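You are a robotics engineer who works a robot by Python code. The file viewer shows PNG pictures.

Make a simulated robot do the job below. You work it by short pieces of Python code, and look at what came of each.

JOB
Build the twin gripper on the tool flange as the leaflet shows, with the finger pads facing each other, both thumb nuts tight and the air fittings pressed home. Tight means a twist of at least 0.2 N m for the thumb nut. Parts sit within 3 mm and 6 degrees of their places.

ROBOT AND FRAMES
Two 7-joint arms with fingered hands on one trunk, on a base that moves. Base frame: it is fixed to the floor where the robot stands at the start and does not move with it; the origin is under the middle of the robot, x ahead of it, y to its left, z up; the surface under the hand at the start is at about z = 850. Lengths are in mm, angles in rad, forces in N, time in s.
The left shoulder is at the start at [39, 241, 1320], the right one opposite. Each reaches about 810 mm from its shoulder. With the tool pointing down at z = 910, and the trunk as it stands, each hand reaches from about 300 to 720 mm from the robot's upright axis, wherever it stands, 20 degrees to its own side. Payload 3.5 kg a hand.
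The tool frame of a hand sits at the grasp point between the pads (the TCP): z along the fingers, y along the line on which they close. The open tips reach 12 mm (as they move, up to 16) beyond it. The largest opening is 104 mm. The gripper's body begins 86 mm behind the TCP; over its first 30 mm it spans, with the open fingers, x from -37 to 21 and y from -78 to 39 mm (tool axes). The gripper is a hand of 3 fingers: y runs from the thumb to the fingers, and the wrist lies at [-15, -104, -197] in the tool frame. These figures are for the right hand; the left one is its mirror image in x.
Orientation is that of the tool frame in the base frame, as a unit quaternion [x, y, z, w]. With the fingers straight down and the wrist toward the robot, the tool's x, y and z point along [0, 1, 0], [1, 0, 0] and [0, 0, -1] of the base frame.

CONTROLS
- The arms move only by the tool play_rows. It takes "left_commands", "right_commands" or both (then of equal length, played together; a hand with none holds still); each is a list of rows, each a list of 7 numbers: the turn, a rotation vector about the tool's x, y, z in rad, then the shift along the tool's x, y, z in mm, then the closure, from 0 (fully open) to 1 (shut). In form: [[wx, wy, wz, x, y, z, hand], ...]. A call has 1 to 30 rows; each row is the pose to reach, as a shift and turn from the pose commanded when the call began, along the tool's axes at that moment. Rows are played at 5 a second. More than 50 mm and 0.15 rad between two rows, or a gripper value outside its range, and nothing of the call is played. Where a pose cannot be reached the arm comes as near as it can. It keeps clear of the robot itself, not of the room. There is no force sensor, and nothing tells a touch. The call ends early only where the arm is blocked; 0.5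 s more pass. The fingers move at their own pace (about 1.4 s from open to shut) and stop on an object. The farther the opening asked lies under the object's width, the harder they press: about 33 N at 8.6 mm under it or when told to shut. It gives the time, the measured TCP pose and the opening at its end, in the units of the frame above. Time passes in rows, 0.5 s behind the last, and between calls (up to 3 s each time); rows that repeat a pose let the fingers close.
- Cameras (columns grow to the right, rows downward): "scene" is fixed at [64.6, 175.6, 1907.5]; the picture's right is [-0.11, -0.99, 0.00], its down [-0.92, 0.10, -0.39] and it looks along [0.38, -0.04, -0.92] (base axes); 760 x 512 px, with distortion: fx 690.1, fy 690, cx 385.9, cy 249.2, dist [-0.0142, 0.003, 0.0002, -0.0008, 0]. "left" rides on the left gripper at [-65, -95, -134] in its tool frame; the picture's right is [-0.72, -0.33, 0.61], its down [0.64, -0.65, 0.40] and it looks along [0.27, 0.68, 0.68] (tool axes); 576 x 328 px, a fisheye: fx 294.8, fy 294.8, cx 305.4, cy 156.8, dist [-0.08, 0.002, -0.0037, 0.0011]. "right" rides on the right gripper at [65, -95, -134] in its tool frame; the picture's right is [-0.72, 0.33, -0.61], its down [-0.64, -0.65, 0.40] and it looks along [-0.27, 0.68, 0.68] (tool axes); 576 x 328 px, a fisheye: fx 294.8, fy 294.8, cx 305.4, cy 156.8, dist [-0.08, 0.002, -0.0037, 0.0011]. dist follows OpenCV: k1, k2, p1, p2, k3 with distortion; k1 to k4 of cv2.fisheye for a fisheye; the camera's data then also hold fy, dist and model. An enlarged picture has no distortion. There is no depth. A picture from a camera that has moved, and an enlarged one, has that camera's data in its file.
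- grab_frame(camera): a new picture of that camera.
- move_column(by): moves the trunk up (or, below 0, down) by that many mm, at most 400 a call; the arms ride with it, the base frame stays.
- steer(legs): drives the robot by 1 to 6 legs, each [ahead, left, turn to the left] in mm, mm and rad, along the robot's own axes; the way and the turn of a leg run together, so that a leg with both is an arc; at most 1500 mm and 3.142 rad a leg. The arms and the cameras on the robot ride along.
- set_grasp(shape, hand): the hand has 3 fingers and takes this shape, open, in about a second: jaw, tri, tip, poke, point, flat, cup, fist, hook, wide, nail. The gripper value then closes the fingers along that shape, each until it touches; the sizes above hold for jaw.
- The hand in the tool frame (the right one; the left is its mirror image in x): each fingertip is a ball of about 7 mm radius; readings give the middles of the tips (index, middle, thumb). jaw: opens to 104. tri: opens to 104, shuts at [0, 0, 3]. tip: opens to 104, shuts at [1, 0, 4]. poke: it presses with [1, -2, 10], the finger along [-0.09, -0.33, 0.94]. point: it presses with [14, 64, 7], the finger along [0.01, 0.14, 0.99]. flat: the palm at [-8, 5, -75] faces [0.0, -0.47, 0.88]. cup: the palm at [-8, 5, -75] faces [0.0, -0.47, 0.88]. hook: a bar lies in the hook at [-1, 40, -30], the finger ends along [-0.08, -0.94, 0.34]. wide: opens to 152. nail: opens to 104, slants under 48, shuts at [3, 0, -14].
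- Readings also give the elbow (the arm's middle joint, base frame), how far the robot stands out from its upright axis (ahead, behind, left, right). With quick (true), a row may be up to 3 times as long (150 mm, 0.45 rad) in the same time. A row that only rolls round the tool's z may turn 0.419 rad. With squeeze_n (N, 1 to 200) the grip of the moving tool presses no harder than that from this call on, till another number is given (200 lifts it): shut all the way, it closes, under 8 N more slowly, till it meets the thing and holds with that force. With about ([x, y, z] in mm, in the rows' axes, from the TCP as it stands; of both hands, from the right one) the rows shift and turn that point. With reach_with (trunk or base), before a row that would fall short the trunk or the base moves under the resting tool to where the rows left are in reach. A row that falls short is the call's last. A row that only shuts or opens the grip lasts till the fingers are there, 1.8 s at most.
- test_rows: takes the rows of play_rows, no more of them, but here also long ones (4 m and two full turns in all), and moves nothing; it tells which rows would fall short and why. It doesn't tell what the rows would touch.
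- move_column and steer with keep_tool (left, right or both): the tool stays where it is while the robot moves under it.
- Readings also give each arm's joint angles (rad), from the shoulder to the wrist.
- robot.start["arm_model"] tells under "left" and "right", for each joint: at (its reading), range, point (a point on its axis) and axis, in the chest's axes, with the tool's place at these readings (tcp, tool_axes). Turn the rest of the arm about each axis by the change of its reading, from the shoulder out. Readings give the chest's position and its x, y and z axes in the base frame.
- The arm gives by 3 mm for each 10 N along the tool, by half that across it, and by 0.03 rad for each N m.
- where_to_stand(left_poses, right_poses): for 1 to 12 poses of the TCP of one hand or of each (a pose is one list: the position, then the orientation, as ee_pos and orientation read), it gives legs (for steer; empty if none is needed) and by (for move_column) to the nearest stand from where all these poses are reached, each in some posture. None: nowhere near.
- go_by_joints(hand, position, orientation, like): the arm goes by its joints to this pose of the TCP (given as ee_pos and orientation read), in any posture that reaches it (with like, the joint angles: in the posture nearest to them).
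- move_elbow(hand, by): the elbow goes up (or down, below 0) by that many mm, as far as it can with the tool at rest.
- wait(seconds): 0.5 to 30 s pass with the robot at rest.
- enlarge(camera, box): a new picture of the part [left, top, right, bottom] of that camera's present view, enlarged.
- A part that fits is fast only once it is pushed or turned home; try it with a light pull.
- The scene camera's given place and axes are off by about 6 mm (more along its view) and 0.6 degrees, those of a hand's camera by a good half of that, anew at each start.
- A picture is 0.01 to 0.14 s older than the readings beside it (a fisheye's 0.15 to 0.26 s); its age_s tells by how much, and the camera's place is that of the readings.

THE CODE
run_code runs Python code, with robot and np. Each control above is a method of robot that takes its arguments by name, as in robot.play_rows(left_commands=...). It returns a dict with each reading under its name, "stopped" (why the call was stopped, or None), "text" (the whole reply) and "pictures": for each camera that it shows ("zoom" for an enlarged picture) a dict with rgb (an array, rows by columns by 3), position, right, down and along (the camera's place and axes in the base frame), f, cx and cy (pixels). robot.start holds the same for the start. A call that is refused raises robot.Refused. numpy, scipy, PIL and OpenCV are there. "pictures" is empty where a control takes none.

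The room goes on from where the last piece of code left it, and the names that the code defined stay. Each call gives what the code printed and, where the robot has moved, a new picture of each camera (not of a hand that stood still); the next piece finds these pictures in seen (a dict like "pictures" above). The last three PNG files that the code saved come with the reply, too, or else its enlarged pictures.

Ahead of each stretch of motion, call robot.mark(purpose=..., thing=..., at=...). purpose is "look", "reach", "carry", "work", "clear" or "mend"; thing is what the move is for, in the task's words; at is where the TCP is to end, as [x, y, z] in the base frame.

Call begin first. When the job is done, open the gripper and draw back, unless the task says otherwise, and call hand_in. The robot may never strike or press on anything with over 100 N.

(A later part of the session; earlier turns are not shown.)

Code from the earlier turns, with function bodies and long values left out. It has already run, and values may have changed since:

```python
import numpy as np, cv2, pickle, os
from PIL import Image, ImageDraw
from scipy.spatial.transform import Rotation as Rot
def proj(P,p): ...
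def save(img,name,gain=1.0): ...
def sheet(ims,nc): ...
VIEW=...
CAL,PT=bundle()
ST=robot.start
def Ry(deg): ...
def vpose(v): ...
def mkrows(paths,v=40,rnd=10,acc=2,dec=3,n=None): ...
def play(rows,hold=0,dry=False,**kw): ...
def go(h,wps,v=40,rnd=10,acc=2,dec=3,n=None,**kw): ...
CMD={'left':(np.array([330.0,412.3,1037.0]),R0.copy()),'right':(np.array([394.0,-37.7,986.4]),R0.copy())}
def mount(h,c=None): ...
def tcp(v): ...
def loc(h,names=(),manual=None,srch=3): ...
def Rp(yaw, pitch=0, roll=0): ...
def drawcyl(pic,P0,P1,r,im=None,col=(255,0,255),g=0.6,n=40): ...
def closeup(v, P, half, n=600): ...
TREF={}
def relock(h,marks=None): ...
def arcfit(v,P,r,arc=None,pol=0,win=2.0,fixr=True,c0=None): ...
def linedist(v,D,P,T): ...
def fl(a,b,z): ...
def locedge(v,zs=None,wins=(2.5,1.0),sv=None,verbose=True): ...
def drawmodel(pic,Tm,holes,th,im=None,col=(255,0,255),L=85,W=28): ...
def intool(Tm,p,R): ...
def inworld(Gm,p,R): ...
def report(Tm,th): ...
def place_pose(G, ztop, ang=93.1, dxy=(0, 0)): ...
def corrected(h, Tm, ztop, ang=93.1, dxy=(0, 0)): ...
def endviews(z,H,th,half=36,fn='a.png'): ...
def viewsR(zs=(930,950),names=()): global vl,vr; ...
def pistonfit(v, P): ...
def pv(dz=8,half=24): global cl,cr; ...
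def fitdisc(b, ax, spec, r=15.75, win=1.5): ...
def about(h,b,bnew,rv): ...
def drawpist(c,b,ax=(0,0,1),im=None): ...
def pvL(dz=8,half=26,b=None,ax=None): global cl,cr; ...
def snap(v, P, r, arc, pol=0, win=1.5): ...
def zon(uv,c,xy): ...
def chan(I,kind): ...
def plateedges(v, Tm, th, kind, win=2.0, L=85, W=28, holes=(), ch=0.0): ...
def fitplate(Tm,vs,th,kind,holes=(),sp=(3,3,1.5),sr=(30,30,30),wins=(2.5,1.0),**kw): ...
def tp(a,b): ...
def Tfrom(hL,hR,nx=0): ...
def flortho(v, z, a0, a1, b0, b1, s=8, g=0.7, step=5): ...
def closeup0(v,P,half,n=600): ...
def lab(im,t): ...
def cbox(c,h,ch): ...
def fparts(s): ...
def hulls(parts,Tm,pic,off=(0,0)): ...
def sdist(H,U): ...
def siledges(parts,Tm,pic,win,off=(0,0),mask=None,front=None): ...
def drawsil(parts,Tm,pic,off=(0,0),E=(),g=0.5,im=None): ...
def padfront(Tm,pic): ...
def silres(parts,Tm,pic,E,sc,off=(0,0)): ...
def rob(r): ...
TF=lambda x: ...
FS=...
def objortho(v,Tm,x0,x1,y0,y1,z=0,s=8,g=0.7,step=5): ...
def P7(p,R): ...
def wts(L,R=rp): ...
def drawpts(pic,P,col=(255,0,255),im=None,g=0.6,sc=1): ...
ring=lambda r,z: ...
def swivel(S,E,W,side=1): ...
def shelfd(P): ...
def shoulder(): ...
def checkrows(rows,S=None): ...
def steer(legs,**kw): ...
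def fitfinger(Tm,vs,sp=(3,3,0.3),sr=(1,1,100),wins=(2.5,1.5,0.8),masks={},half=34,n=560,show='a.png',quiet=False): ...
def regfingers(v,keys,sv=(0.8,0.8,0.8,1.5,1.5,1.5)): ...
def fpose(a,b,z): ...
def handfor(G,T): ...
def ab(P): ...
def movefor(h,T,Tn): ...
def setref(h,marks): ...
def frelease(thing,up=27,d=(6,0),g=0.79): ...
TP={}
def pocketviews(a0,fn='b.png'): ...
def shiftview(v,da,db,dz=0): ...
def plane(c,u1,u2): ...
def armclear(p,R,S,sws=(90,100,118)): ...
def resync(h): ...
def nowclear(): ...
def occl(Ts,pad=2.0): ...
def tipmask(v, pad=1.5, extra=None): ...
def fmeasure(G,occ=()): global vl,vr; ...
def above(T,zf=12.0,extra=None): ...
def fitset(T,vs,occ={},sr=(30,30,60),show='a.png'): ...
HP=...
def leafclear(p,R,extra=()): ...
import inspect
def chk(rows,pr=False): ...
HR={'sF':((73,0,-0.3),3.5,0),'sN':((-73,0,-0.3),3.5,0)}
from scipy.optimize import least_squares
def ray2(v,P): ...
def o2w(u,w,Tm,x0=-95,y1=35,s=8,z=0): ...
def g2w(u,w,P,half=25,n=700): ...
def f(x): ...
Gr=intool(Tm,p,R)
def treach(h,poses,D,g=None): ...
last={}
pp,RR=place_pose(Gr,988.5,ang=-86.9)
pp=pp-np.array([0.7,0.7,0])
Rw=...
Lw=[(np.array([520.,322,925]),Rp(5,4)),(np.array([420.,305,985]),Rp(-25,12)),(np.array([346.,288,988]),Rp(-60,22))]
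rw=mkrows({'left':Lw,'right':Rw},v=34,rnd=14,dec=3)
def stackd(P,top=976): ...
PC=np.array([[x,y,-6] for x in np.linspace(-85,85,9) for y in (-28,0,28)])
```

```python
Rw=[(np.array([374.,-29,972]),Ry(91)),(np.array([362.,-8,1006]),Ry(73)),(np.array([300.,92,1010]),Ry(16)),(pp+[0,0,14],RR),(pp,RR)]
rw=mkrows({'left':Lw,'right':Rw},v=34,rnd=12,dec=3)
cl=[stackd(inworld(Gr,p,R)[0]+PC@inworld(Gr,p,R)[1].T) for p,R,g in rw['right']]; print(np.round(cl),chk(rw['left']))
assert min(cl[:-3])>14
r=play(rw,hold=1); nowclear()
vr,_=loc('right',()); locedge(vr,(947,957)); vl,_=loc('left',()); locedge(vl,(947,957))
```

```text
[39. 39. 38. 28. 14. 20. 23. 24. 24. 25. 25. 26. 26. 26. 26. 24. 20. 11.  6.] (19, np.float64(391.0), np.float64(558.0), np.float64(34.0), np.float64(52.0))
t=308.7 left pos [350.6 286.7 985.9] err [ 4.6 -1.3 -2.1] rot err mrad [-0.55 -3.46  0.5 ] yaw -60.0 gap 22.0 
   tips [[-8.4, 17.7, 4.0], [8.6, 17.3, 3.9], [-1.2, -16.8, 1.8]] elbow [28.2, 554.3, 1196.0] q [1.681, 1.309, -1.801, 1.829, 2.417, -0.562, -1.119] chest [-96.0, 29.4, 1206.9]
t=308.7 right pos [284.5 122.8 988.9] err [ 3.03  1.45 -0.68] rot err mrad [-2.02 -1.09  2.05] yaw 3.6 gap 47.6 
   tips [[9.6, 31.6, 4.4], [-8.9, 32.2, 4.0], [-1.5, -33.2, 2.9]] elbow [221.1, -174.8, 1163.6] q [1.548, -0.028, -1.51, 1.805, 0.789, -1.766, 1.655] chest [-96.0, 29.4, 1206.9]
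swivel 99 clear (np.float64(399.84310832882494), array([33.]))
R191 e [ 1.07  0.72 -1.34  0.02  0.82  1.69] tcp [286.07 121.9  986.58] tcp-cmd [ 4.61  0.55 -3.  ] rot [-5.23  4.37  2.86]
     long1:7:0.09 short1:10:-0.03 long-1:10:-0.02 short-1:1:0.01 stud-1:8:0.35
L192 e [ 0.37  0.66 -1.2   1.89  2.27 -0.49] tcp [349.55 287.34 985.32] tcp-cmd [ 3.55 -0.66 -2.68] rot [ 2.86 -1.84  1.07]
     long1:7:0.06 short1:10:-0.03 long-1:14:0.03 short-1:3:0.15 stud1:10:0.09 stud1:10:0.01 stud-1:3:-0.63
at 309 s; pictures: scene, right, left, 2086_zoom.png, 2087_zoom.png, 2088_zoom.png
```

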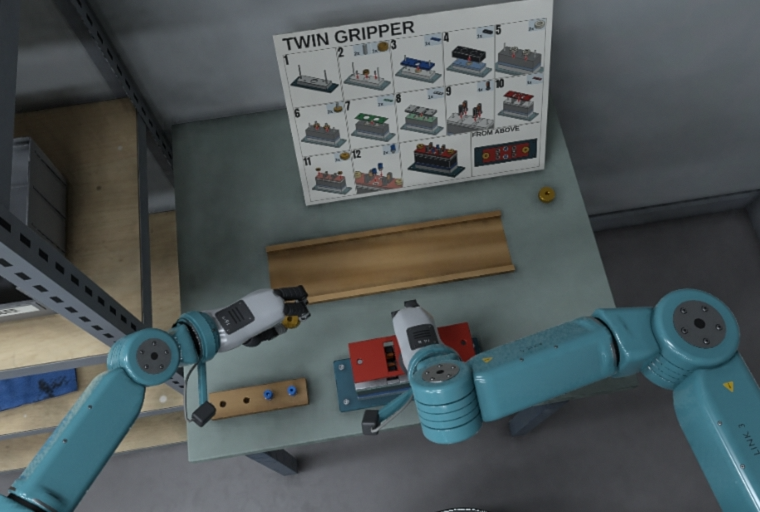

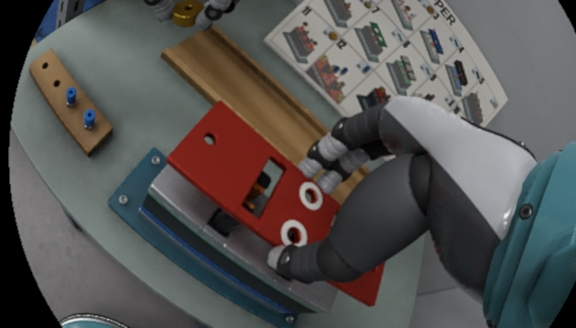

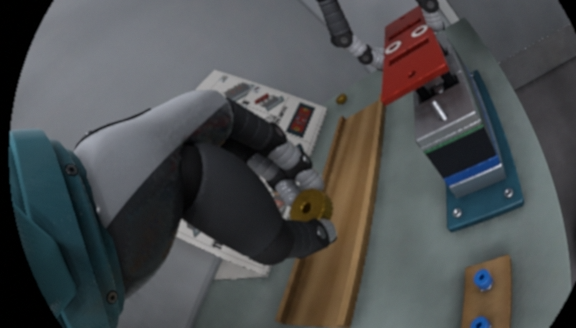

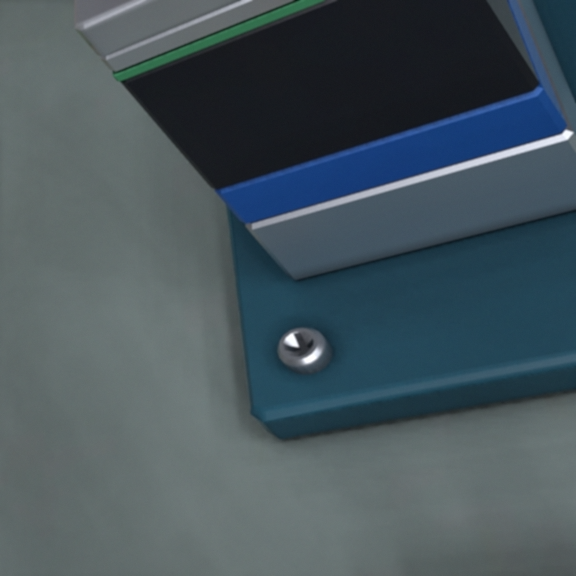

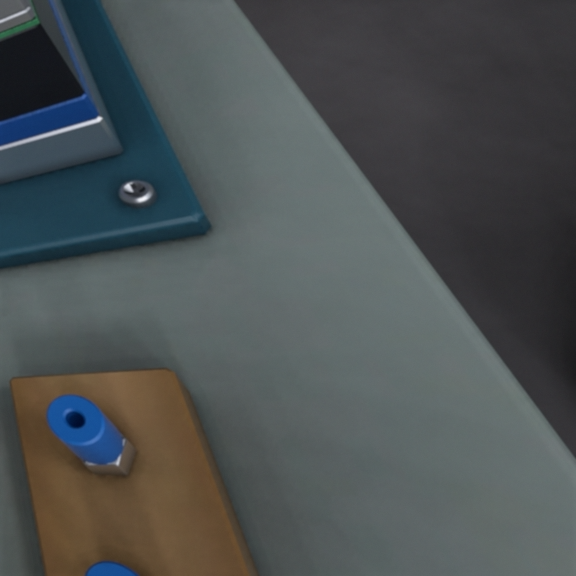

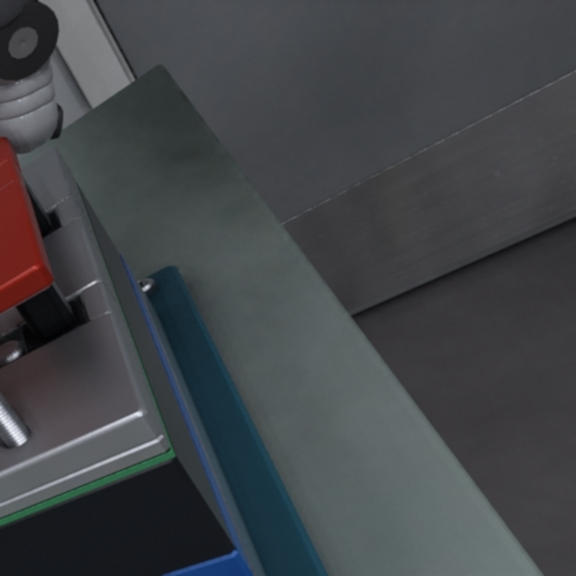

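```python
print({k:PT[k].round(1) for k in PT if k.startswith('scr') or k.startswith('fit')})
vr,_=loc('right',('scr1','scr2')); locedge(vr,(947,957)); vl,_=loc('left',('scr1','scr2')); locedge(vl,(947,957))
p,R=tcp(vr)
Tm=fitplate(inworld(Gr,p,R),[vr,vl],6,'red',holes=((-73,3.4),),sp=(3,3,3),sr=(40,40,40),wins=(3,1.5,1.0),ch=0.5)
print(ab(Tm[0]),intool(Tm,p,R)[0])
def drawfingers(c,im,keys=('Ln','Lf','Rn','Rf')):
    im=Image.fromarray(im); d=ImageDraw.Draw(im)
    for k in keys:
        for H in hulls(fparts(FS),TP[k],c)[1:]:
            H=np.array(H); 
            for i in range(len(H)):
                for t in np.linspace(0,1,8): d.point([tuple(H[i]*(1-t)+H[i-1]*t)],fill=(0,255,0))
    return np.array(im)
ims=[]
for v,P,hf in ((vl,fl(30.,0.,968.),50),(vr,fl(40.,0.,968.),55)):
    c=closeup(v,P,hf,800); im=drawmodel(c,Tm,HR,6); im=drawcyl(c,fl(73.,0,960.),fl(73.,0,942.2),2.92,im,(0,255,0)); ims.append(drawfingers(c,im))
save(sheet(ims,2),'a.png')
```

```text
{'fit1': array([271. , 338.8, 883.1]), 'fit2': array([272.9, 303. , 883.1]), 'scr1': array([304. , 226.3, 861.8]), 'scr2': array([250.1, 223.6, 861.9]), 'scr3': array([314.8,  20.4, 862.4]), 'scr4': array([260.7,  17.4, 862. ])}
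R193 e [ 1.15  0.81 -1.34  0.01  1.    1.46] tcp [286.11 121.97 986.57] tcp-cmd [ 4.64  0.62 -3.01] rot [-5.23  4.55  2.63]
     long1:7:0.08 short1:10:-0.05 long-1:10:0.02 short-1:1:0.00 stud-1:9:0.42
L194 e [ 0.31  0.88 -1.15  1.13  2.14 -0.38] tcp [349.51 287.5  985.46] tcp-cmd [ 3.51 -0.5  -2.54] rot [ 2.11 -1.97  1.18]
     long1:7:0.12 short1:10:-0.04 long-1:14:0.02 short-1:2:-0.33 stud1:10:0.07 stud1:10:-0.03 stud-1:1:0.72
plate [286.22 121.2  985.97] ang -85.79 normal [-2.  -4.3] +- [0.09 0.09 0.1  1.24 3.82 1.33]
    R193.long1:24:-0.57 R193.short1:12:-0.05 R193.long-1:29:0.05 R193.short-1:16:0.00 R193.hole-73:33:-0.35 L194.long1:40:0.05 L194.short1:3:0.25 L194.long-1:23:-0.55 L194.short-1:16:-0.80 L194.hole-73:30:0.08
[ -0.81   3.78 985.97] [-0.77  0.06  0.61]
Traceback (most recent call last):
  File "code234", line 16, in <module>
    c=closeup(v,P,hf,800); im=drawmodel(c,Tm,HR,6); im=drawcyl(c,fl(73.,0,960.),fl(73.,0,942.2),2.92,im,(0,255,0)); ims.append(drawfingers(c,im))
                                                                                                                               ~~~~~~~~~~~^^^^^^
  File "code234", line 10, in drawfingers
    H=np.array(H);
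ValueError: setting an array element with a sequence. The requested array has an inhomogeneous shape after 2 dimensions. The detected shape was (2, 10) + inhomogeneous part.
at 309 s; pictures: 2107_zoom.png, 2108_zoom.png, 2109_zoom.png
```

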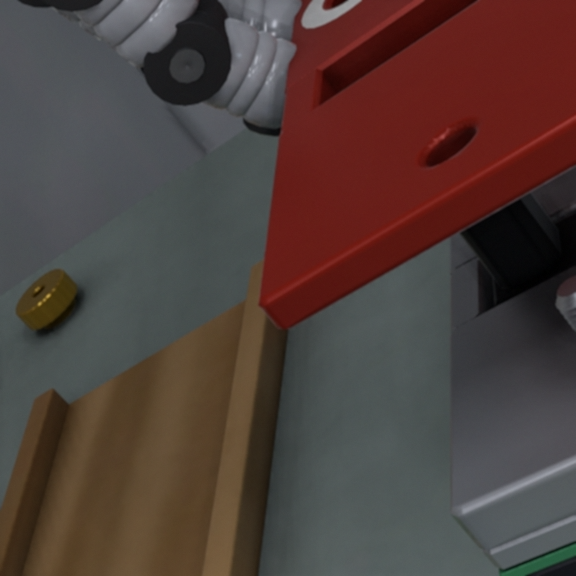

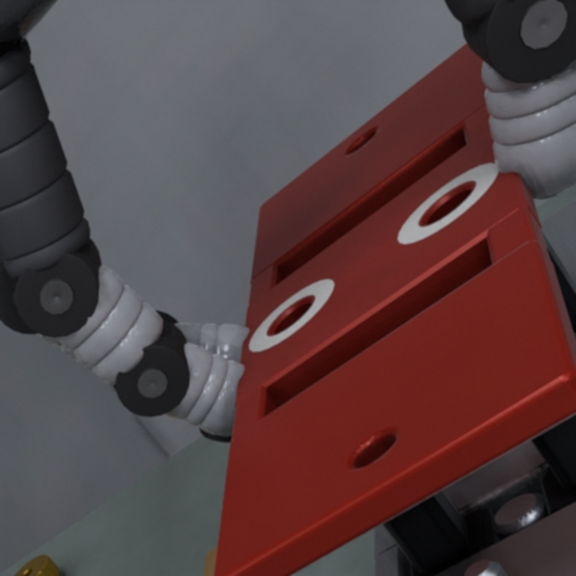

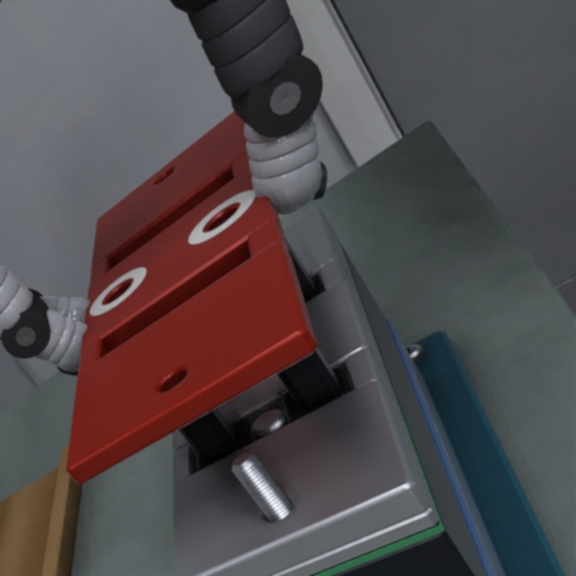

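```python
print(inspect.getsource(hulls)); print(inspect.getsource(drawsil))
def drawfingers(c,im,keys=('Ln','Lf','Rn','Rf')):
    im=Image.fromarray(im); d=ImageDraw.Draw(im)
    for k in keys:
        c0,R0_=TP[k]
        V=np.array([[sx*4.55-0.9,sy*5.57,z] for z in (9,41.2) for sx,sy in ((1,1),(1,-1),(-1,-1),(-1,1))])
        for i,j in ((0,4),(1,5),(2,6),(3,7),(4,5),(5,6),(6,7),(7,4)):
            for u in proj(c0+(V[i]+np.linspace(0,1,14)[:,None]*(V[j]-V[i]))@R0_.T,c): d.point([tuple(u)],fill=(0,255,0))
    return np.array(im)
def redviews(Tm,fn='a.png'):
    ims=[]
    for v,P,hf in ((vl,fl(30.,0.,Tm[0][2]-15),50),(vr,fl(40.,0.,Tm[0][2]-15),55)):
        c=closeup(v,P,hf,900); im=drawmodel(c,Tm,HR,6); im=drawcyl(c,fl(73.,0,960.),fl(73.,0,942.2),2.92,im,(0,255,0)); ims.append(drawfingers(c,im))
    save(sheet(ims,2),fn)
redviews(Tm)
save(sheet([objortho(vr,Tm,-95,20,-35,35,0,8),objortho(vl,Tm,-95,20,-35,35,0,8)],2),'b.png')
```

```text
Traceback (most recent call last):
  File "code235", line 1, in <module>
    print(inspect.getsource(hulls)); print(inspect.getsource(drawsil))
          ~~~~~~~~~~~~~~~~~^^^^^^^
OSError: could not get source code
at 309 s; pictures: none, as the robot has not moved
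```

```python
def drawfingers(c,im,keys=('Ln','Lf','Rn','Rf')):
    im=Image.fromarray(im); d=ImageDraw.Draw(im)
    for k in keys:
        c0,R0_=TP[k]
        V=np.array([[sx*4.55-0.9,sy*5.57,z] for z in (9,41.2) for sx,sy in ((1,1),(1,-1),(-1,-1),(-1,1))])
        for i,j in ((0,4),(1,5),(2,6),(3,7),(4,5),(5,6),(6,7),(7,4)):
            for u in proj(c0+(V[i]+np.linspace(0,1,14)[:,None]*(V[j]-V[i]))@R0_.T,c): d.point([tuple(u)],fill=(0,255,0))
    return np.array(im)
def redviews(Tm,fn='a.png'):
    ims=[]
    for v,P,hf in ((vl,fl(30.,0.,Tm[0][2]-15),50),(vr,fl(40.,0.,Tm[0][2]-15),55)):
        c=closeup(v,P,hf,900); im=drawmodel(c,Tm,HR,6); im=drawcyl(c,fl(73.,0,960.),fl(73.,0,942.2),2.92,im,(0,255,0)); ims.append(drawfingers(c,im))
    save(sheet(ims,2),fn)
redviews(Tm)
save(sheet([objortho(vr,Tm,-95,20,-35,35,0,8),objortho(vl,Tm,-95,20,-35,35,0,8),objortho(vr,Tm,-20,95,-35,35,0,8),objortho(vl,Tm,-20,95,-35,35,0,8)],2),'b.png')
```

```text
at 309 s; pictures: a.png, b.png
```

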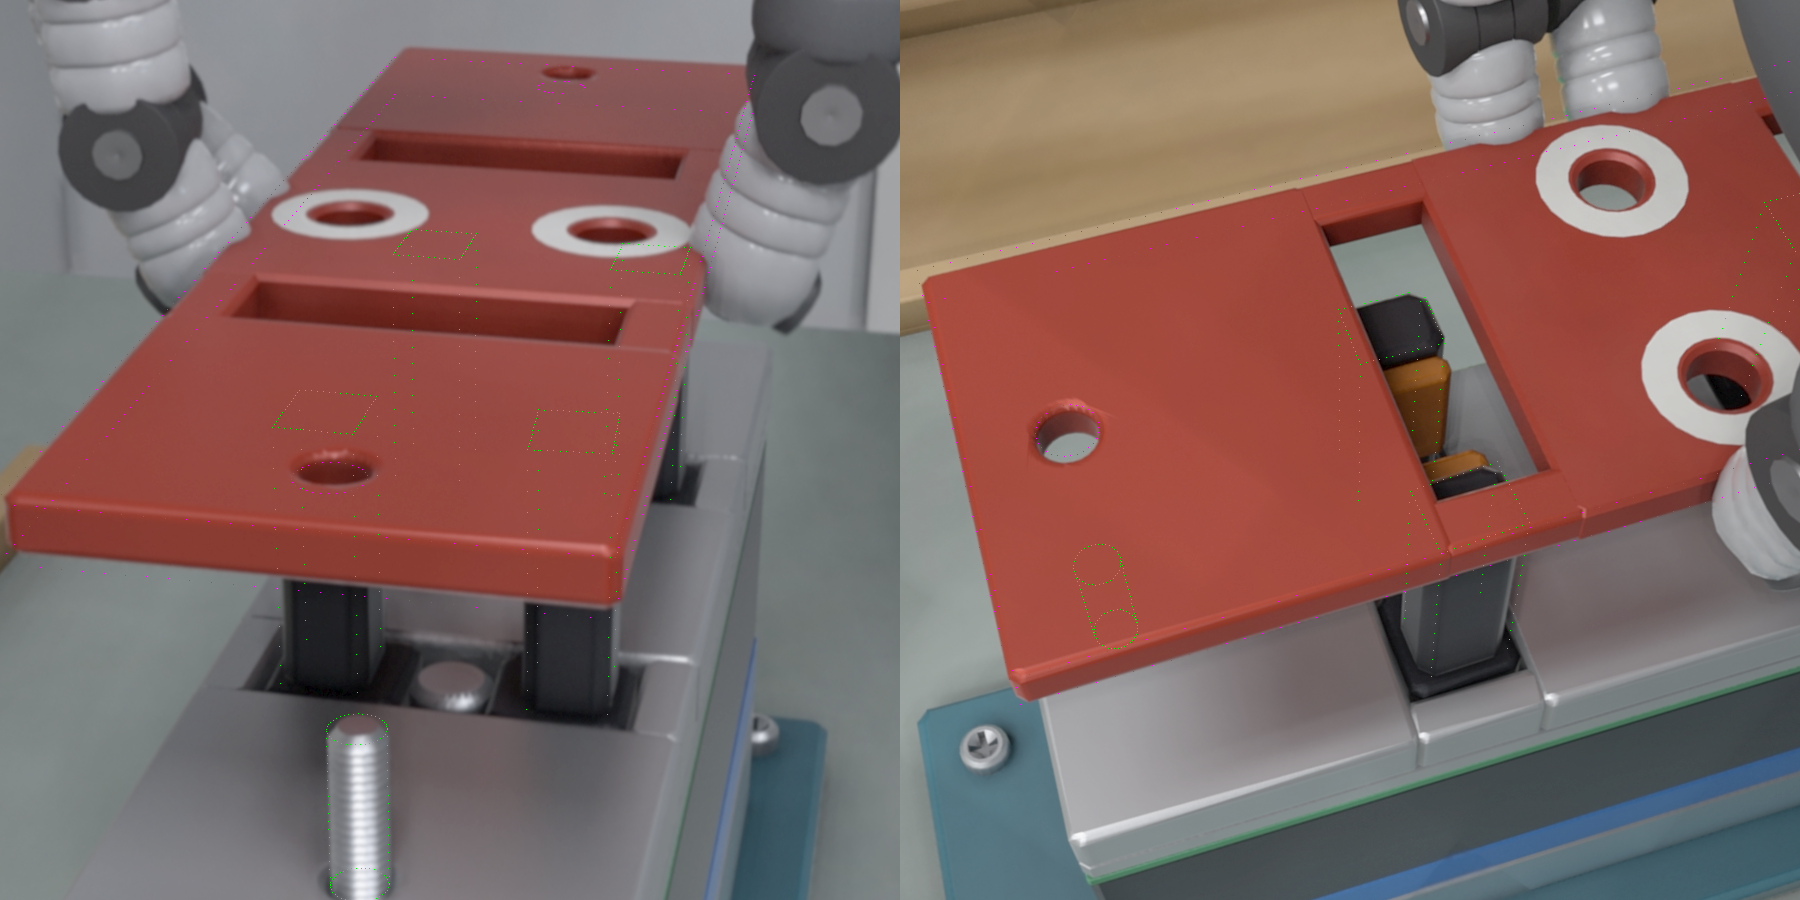

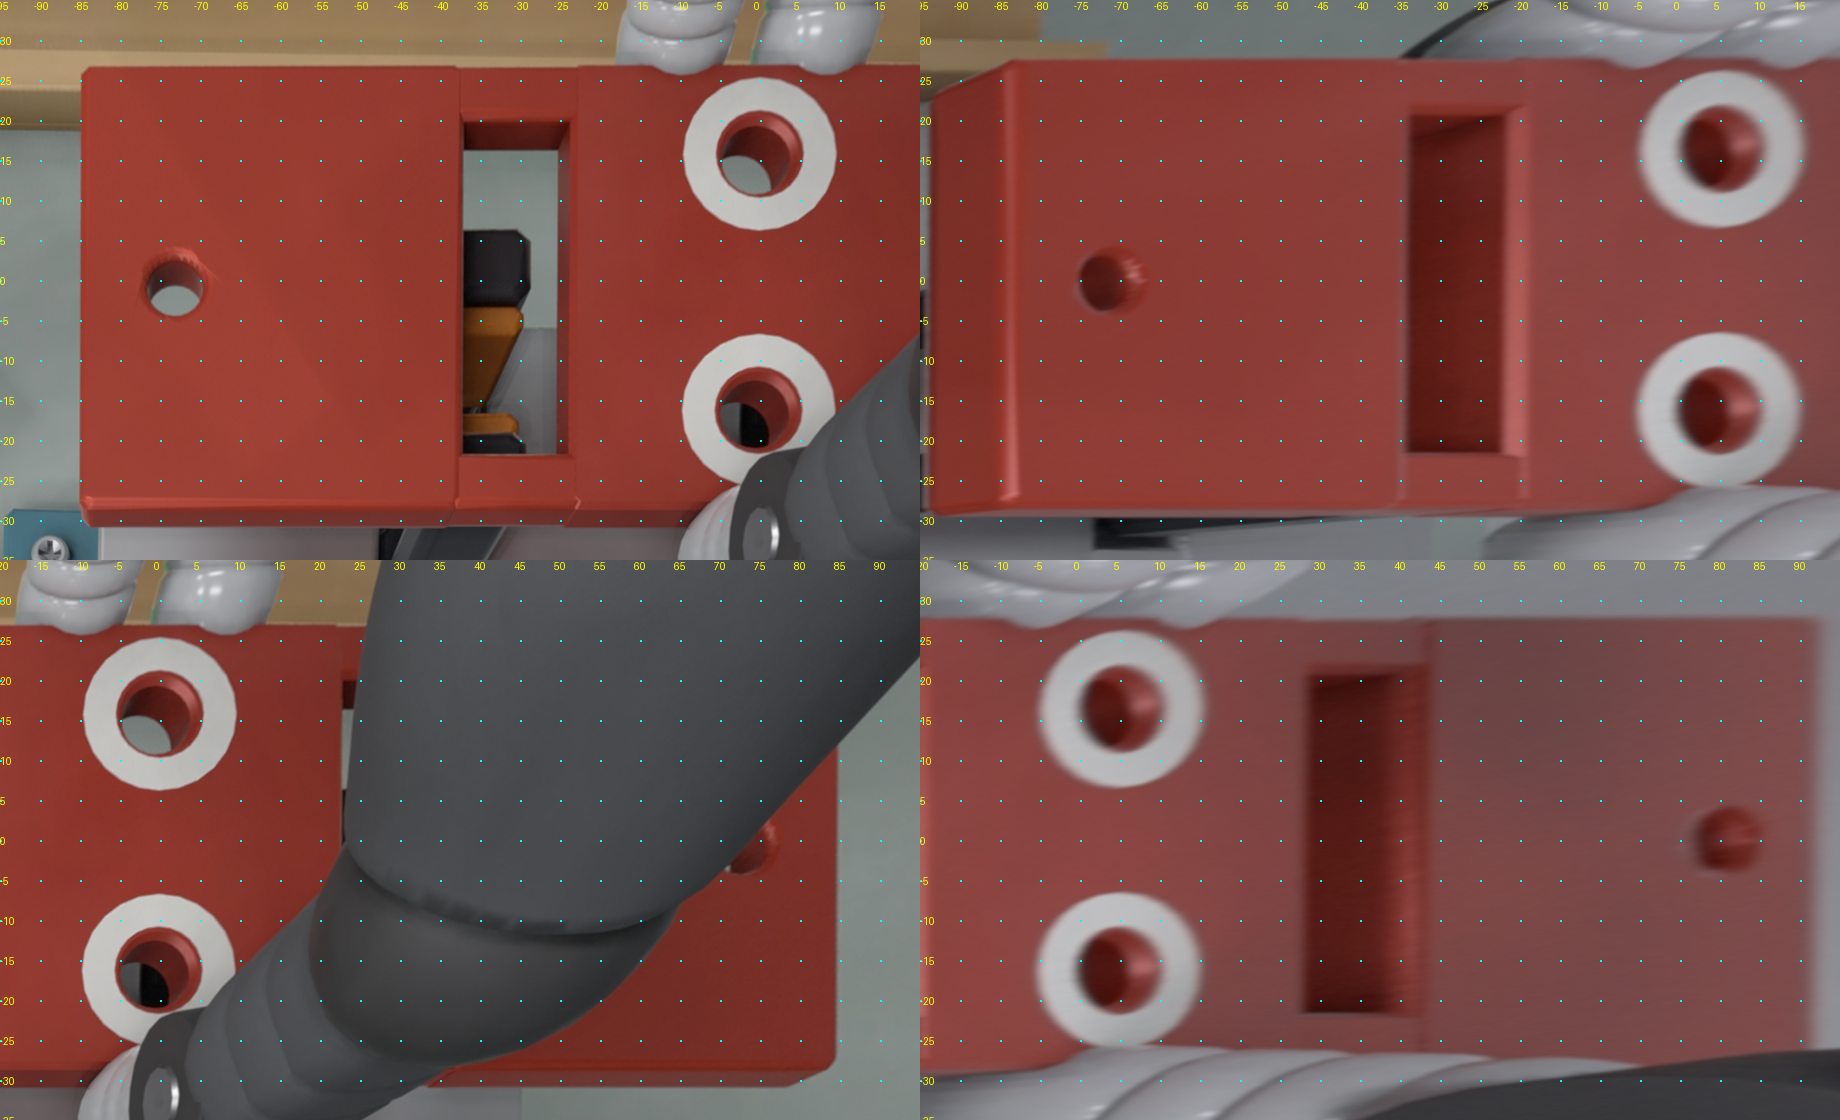

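```python
def ringrays(v,Tm,win=2.0):
    out=[]
    for y in (16,-16):
        P=Tm[0]+Tm[1]@[0,y,0.15]; c0=None
        for w_ in (win,0.8):
            F=arcfit(v,P,9.5,None,0,w_,True,c0); c0=F['c']
        pos,d=ray2(v,F['c']); out.append((pos,d,np.array([0,y,0.15]),F['q']))
    return out
def fitred(Tm,vs,extra=(),wins=(2.0,1.0),sr=(30,30,30)):
    for win in wins:
        E=[e for v in vs for e in plateedges(v,Tm,6,'red',win,holes=(),ch=0.5)]; O=[o for v in vs for o in ringrays(v,Tm,win+1)]+list(extra); c,Rm=Tm
        def f(x):
            R=Rot.from_rotvec(x[3:]/1000).as_matrix()@Rm
            r=np.concatenate([linedist(v,D,c+x[:3]+P@R.T,T@R.T)/0.3*np.sqrt(6/max(len(D),6)) for v,D,P,T,*_ in E])
            r2=np.ravel([np.cross(c+x[:3]+R@P-pos,d)/0.15 for pos,d,P,q in O])
            return np.r_[r,r2,x[:3]/5,x[3:]/sr]
        q=least_squares(f,np.zeros(6),loss='soft_l1'); Tm=(c+q.x[:3],Rot.from_rotvec(q.x[3:]/1000).as_matrix()@Rm)
    c,R=Tm; print('red a,b,z',ab(c),'ang %.2f'%(np.degrees(np.arctan2(R[1,0],R[0,0]))%180),'normal',(R[:2,2]*1000).round(1),'holes L',ab(c+R@[-73,0,0]),'R',ab(c+R@[73,0,0]))
    print('   ',' '.join(f"{v}.{nm}:{len(D)}:{np.median(o):.2f}" for v,D,P,T,nm,o in E),[round(float(np.linalg.norm(np.cross(c+R@P-pos,d))),2) for pos,d,P,q in O]); return Tm
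man=[(vr,(-73,-0.4),(-73,0,-0.3)),(vr,(-0.1,15.8),(0,16,0.15)),(vr,(-0.2,-16.2),(0,-16,0.15)),(vl,(-71.1,0),(-73,0,-0.3)),(vl,(5.1,16.4),(0,16,0.15)),(vl,(4.8,-16.1),(0,-16,0.15)),(vl,(81.1,0),(73,0,-0.3))]
O=[ray2(v,Tm[0]+Tm[1]@[x,y,0])+(np.array(P,float),1) for v,(x,y),P in man]
c,Rm=Tm
q=least_squares(lambda x:np.ravel([np.cross(c+x[:3]+Rot.from_rotvec(x[3:]/1000).as_matrix()@Rm@P-pos,d) for pos,d,P,_ in O]),np.zeros(6))
T1=(c+q.x[:3],Rot.from_rotvec(q.x[3:]/1000).as_matrix()@Rm); print(q.x,np.abs(q.fun).max(),ab(T1[0]),ab(T1[0]+T1[1]@[-73,0,0]),ab(T1[0]+T1[1]@[73,0,0]))
Tm=fitred(T1,[vr,vl]); p,R=tcp(vr); print(intool(Tm,p,R)[0])
save(sheet([objortho(vr,Tm,-95,20,-35,35,0,8),objortho(vl,Tm,-95,20,-35,35,0,8),objortho(vr,Tm,-20,95,-35,35,0,8),objortho(vl,Tm,-20,95,-35,35,0,8)],2),'b.png')
```

```text
[-1.02  0.45  1.57 -8.41  2.02 -3.7 ] 0.46722226378406617 [ -0.3    2.78 987.54] [ 72.69   1.64 987.24] [-73.29   3.93 987.84]
red a,b,z [ -0.6    3.01 987.2 ] ang 93.90 normal [17.1  2.4] holes L [ 72.39   1.99 987.11] R [-73.6    4.03 987.28]
    R193.long1:25:-0.55 R193.short1:7:-0.85 R193.long-1:29:0.10 R193.short-1:16:-0.30 L194.long1:40:0.13 L194.short1:16:0.53 L194.long-1:22:-0.75 L194.short-1:16:-0.22 [0.47, 0.75, 0.48, 0.06]
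[-0.57 -0.71 -0.63]
at 309 s; pictures: b.png
```

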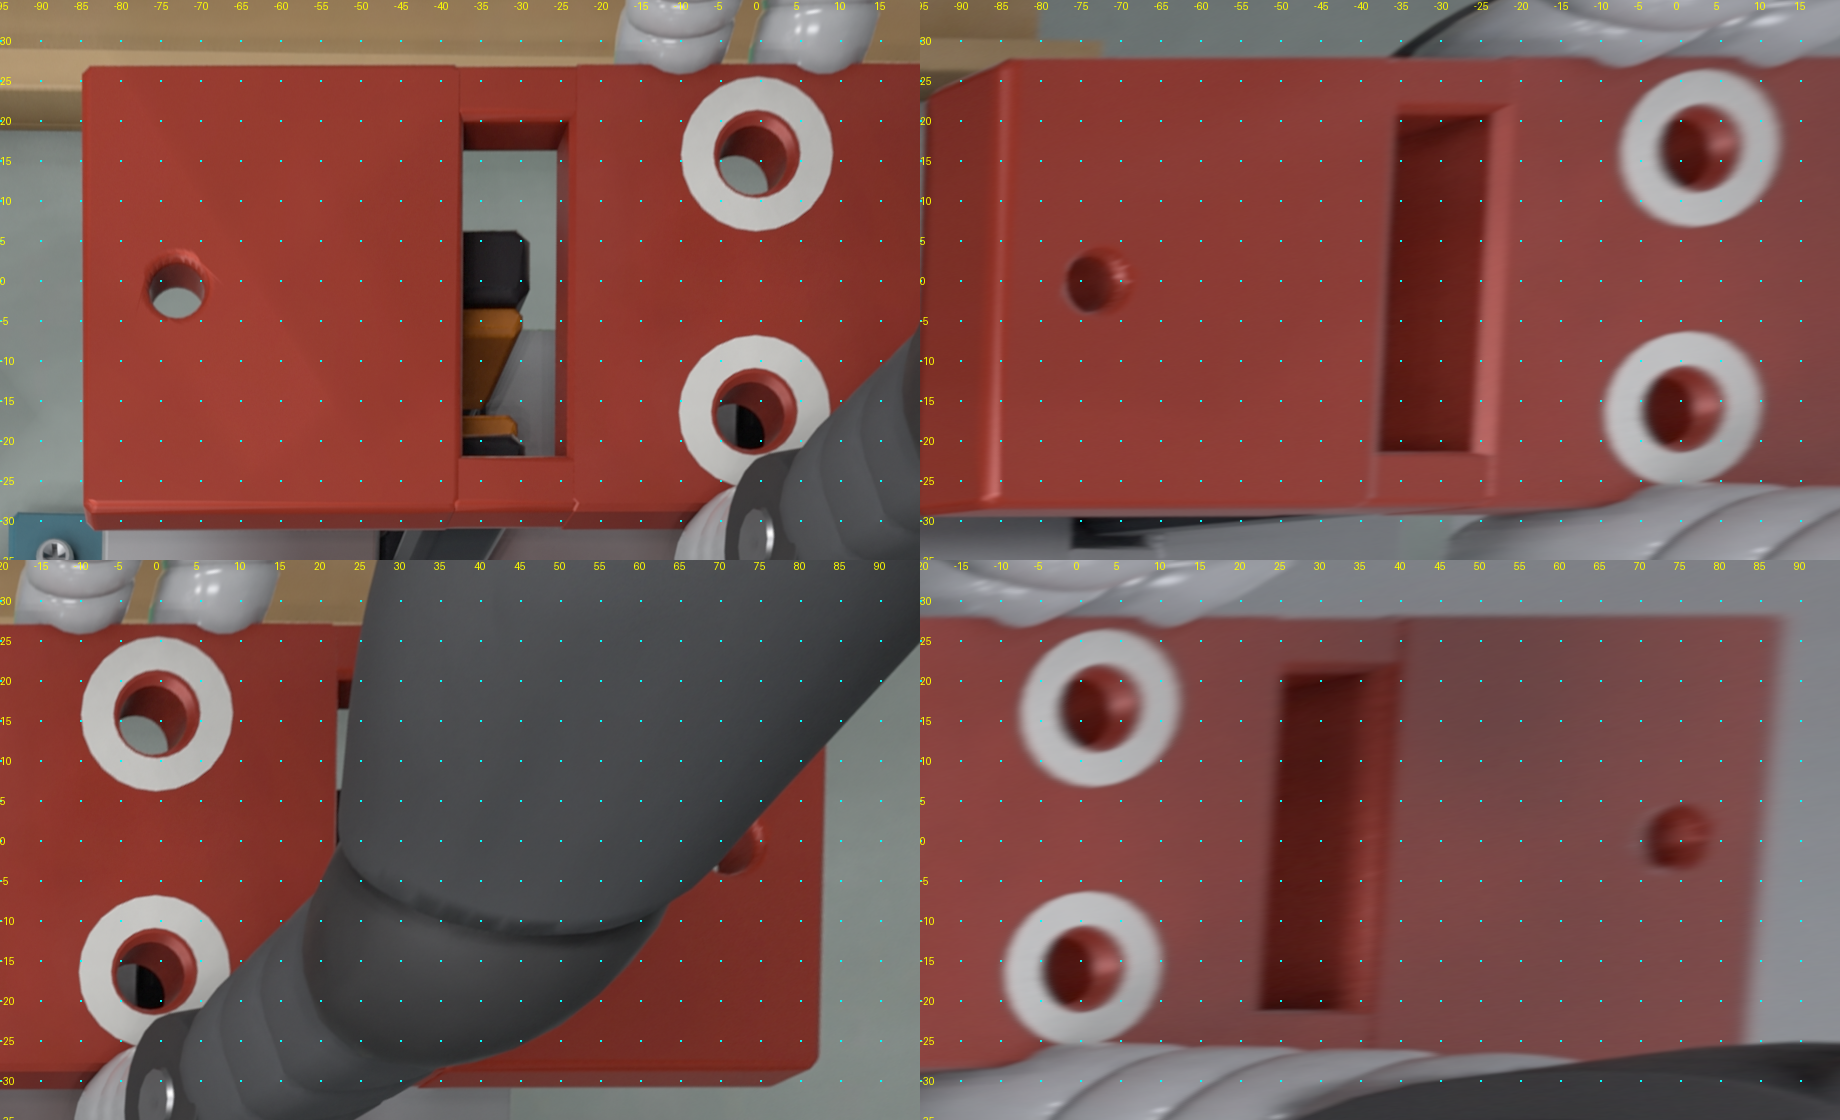

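```python
def fitred(Tm,wins=(2.0,1.0),sr=(30,30,30),apply=True):
    dv=vpose(vr)[0]-fl(60.,-20.,880.); dv/=np.linalg.norm(dv); vs=[vr,vl]
    for win in wins:
        E=[e for v in vs for e in plateedges(v,Tm,6,'red',win,holes=(),ch=0.75)]; O=[(v,)+o for v in vs for o in ringrays(v,Tm,win+1)]; c,Rm=Tm
        def f(x):
            R=Rot.from_rotvec(x[3:6]/1000).as_matrix()@Rm; sh={vr:x[6]*dv,vl:0*dv}
            r=np.concatenate([linedist(v,D,c+x[:3]-sh[v]+P@R.T,T@R.T)/0.35*np.sqrt(4/max(len(D),4)) for v,D,P,T,*_ in E])
            r2=np.ravel([np.cross(c+x[:3]-sh[v]+R@P-pos,d)/0.12 for v,pos,d,P,q in O])
            return np.r_[r,r2,x[:3]/5,x[3:6]/sr,x[6]/2]
        q=least_squares(f,np.zeros(7),loss='soft_l1'); Tm=(c+q.x[:3],Rot.from_rotvec(q.x[3:6]/1000).as_matrix()@Rm); VIEW[vr]['e'][:3]+=q.x[6]*dv; print('view shift %.2f'%q.x[6],end=' ')
    c,R=Tm; print('red a,b,z',ab(c),'ang %.2f'%(np.degrees(np.arctan2(R[1,0],R[0,0]))%180),'normal',(R[:2,2]*1000).round(1),'holes L',ab(c+R@[-73,0,0]),'R',ab(c+R@[73,0,0]))
    print('   ',' '.join(f"{v}.{nm}:{len(D)}:{np.median(o):.2f}" for v,D,P,T,nm,o in E)); return Tm
Tm=fitred(T1,wins=(2,1.2,1.0)); p,R=tcp(vr); Gr=intool(Tm,p,R); print(Gr[0])
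save(sheet([objortho(vr,Tm,-95,20,-35,35,0,8),objortho(vl,Tm,-95,20,-35,35,0,8),objortho(vr,Tm,-20,95,-35,35,0,8),objortho(vl,Tm,-20,95,-35,35,0,8)],2),'b.png')
redviews(Tm)
setref('left',TREF['left'][1])
pn,Rn_=corrected('right',Tm,984.5); print(pn-CMD['right'][0],Rot.from_matrix(Rn_@CMD['right'][1].T).as_rotvec()*1000)
for k in TP: print(k,ab(TP[k][0]+TP[k][1]@[-0.9,0,42]))
```

```text
view shift 1.90 view shift 0.02 view shift 0.00 red a,b,z [ -0.63   3.06 987.5 ] ang 93.69 normal [4.  5.4] holes L [ 72.37   2.31 987.12] R [-73.62   3.82 987.87]
    R193.long1:26:0.00 R193.short1:12:-0.10 R193.long-1:30:-0.07 R193.short-1:16:0.05 L194.long1:40:-0.15 L194.short1:15:0.05 L194.long-1:21:-0.55 L194.short-1:16:-0.05
[-0.66 -0.08  0.91]
[-3.09  0.45 -2.99] [  5.38  -4.07 -10.3 ]
Rn [-29.9 -14.5 975.2]
Rf [-29.9  14.8 975.2]
Lf [ 30.1  14.2 975.2]
Ln [ 29.74 -13.89 975.15]
at 309 s; pictures: b.png, a.png
```

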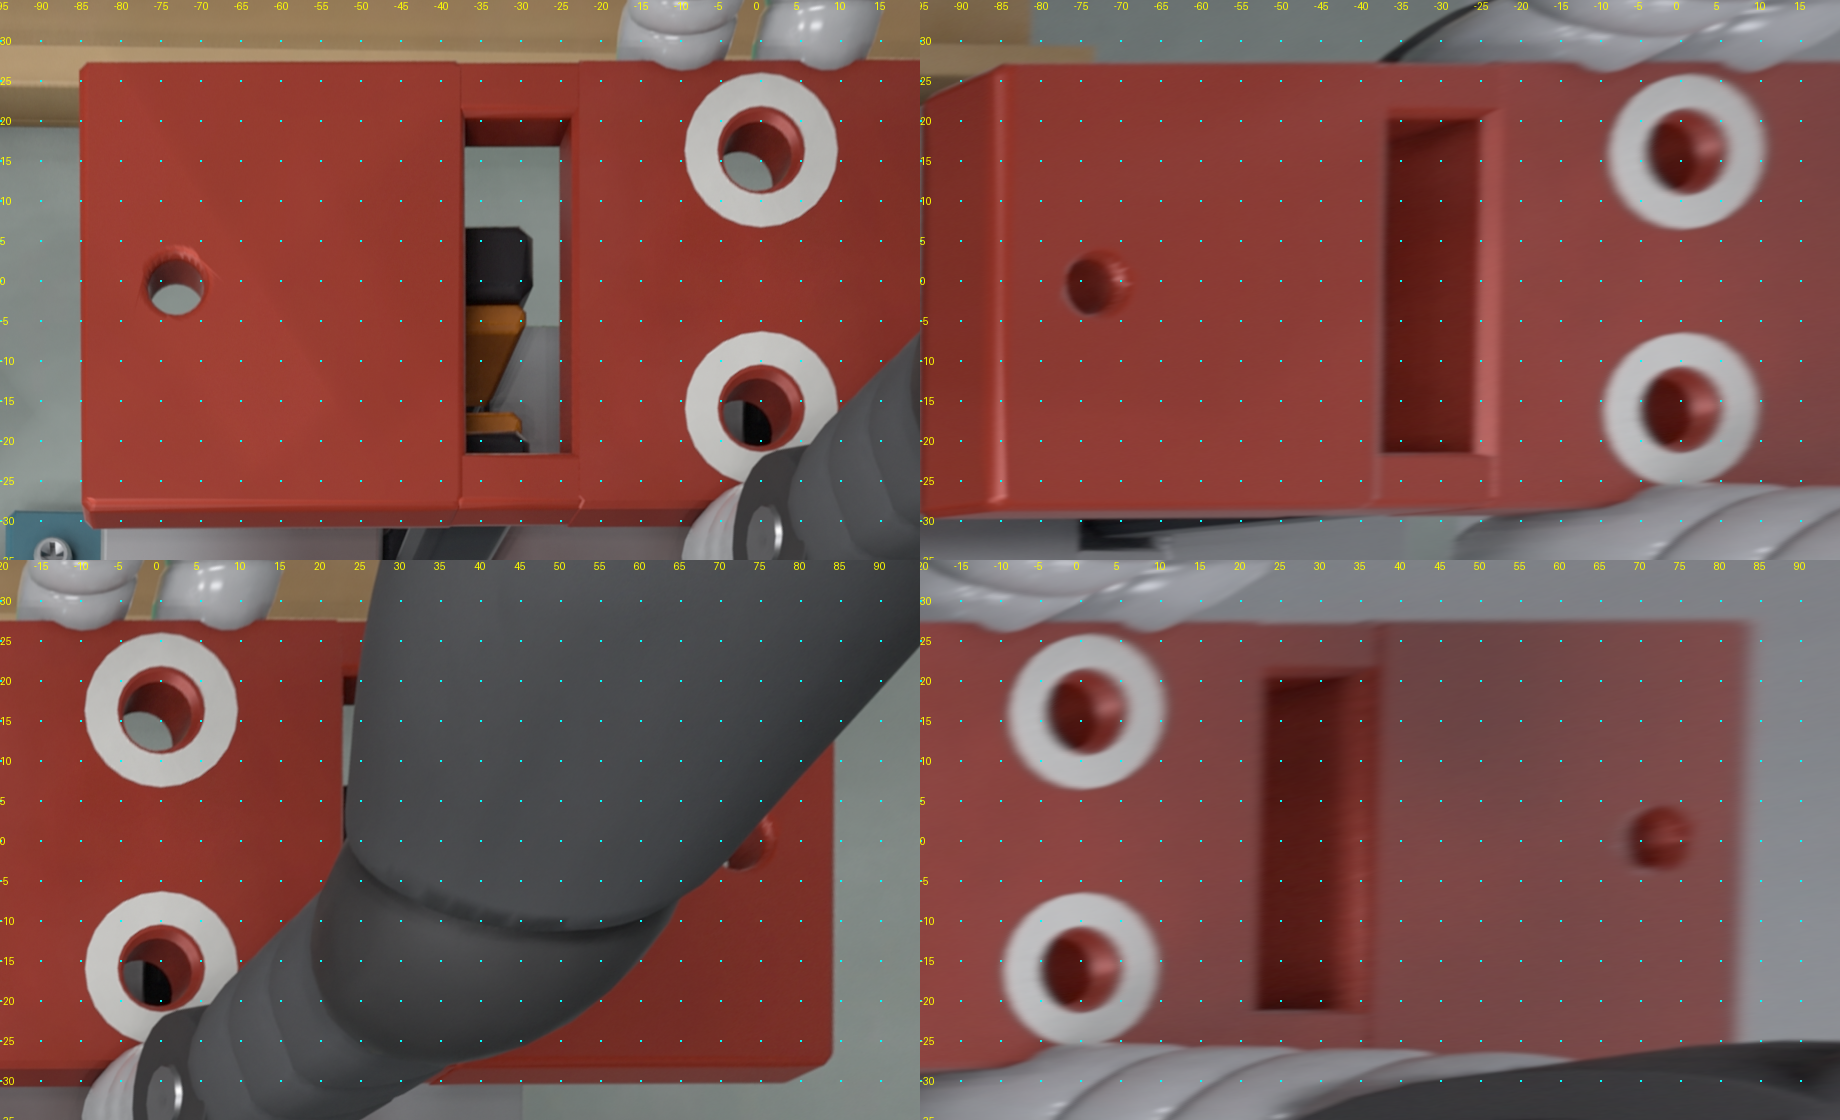

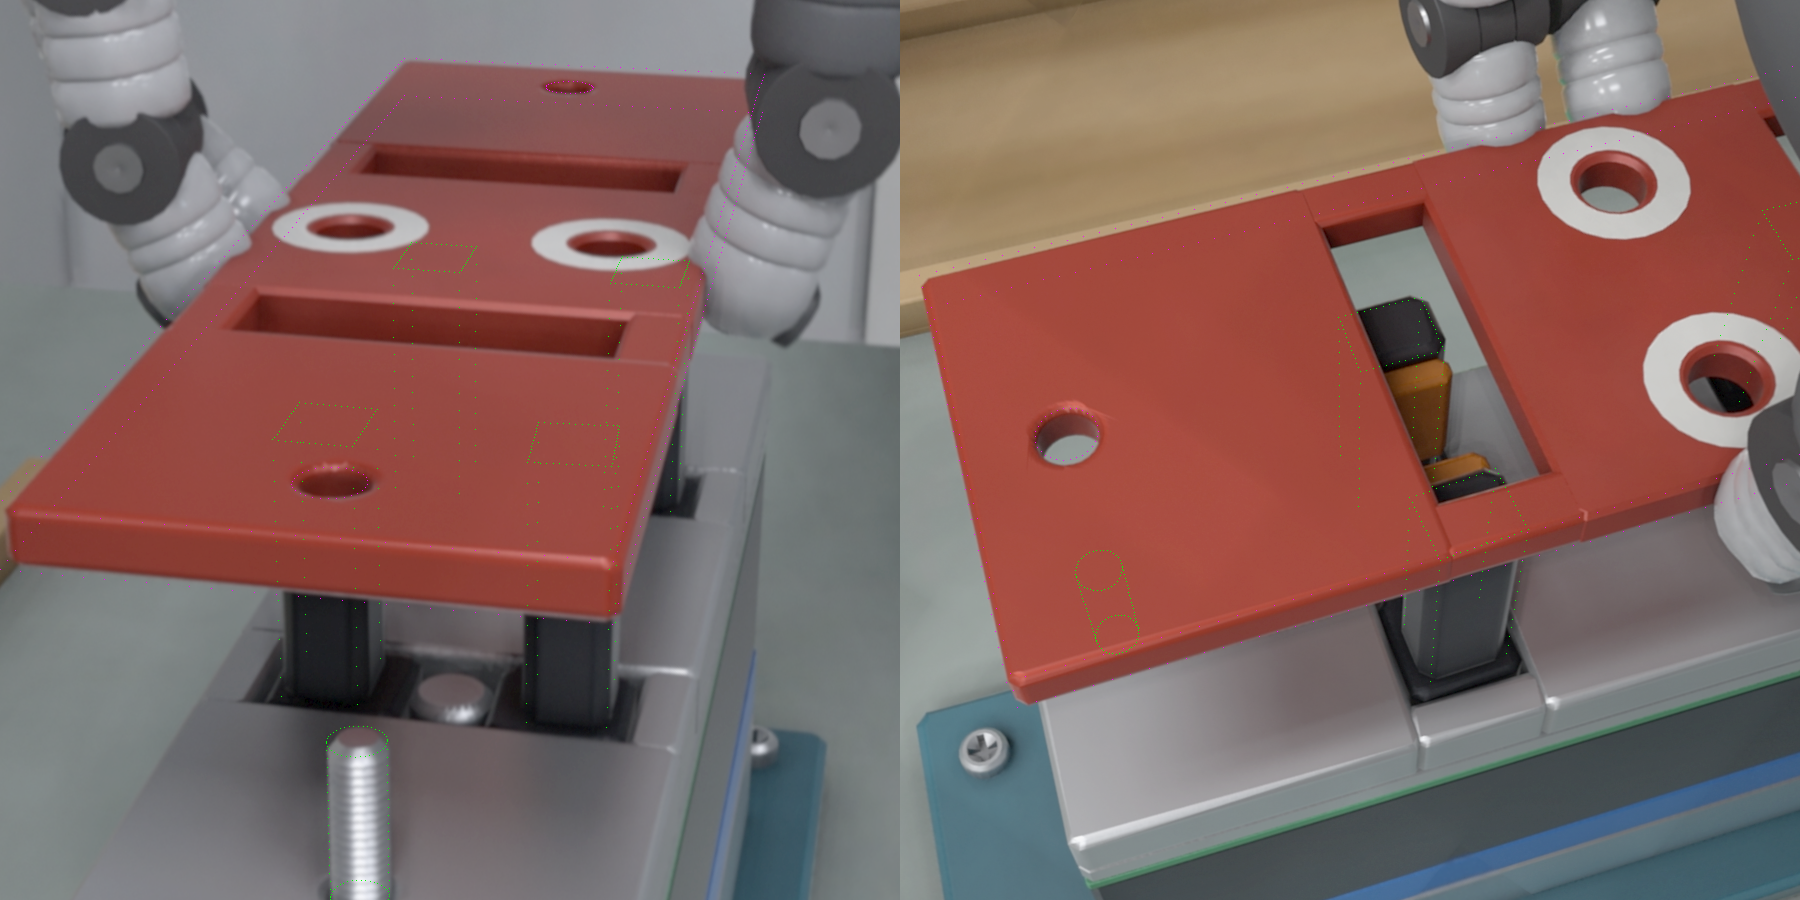

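```python
go('right',[(pn,Rn_)],n=3,hold=1)
def rmeasure(G):
    global vl,vr
    vr,_=loc('right',()); locedge(vr,(947,957),verbose=False); vl=relock('left'); p,R=tcp(vr)
    dv=vpose(vr)[0]-fl(60.,-20.,880.); VIEW[vr]['e'][:3]+=1.5*dv/np.linalg.norm(dv); p,R=tcp(vr)
    Tm=fitred(inworld(G,p,R),wins=(2,1.0)); p,R=tcp(vr); G=intool(Tm,p,R); print('in tool',G[0],'tcp-cmd',p-CMD['right'][0]); redviews(Tm); return Tm,G
Tm,G=rmeasure(Gr)
```

```text
t=309.8 right pos [282.4 122.6 986. ] err [ 4.02  0.8  -0.58] rot err mrad [-1.71  3.14  3.89] yaw 3.0 gap 47.6 
   tips [[9.6, 31.6, 4.4], [-8.9, 32.2, 4.0], [-1.5, -33.2, 2.9]] elbow [222.9, -174.4, 1174.5] q [1.59, -0.028, -1.56, 1.812, 0.824, -1.726, 1.714] chest [-96.4, 30.2, 1207.9]
L196 match [0.99, 0.98, 0.99, 0.98] shift [-0.03 -0.19  0.14 -0.32  0.01  1.07] rms 0.37
view shift -0.01 view shift -0.05 red a,b,z [ -0.45  -1.71 986.97] ang 93.11 normal [31.2 -8.5] holes L [ 72.55  -1.73 987.72] R [-73.45  -1.7  986.23]
    R195.long1:26:0.00 R195.short1:12:0.08 R195.long-1:30:0.38 R195.short-1:16:0.10 L196.long1:37:-0.45 L196.long-1:17:-0.60 L196.short-1:16:-0.35
in tool [-0.75  0.17  0.74] tcp-cmd [2.12 0.19 1.13]
at 310 s; pictures: scene, right, a.png
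```

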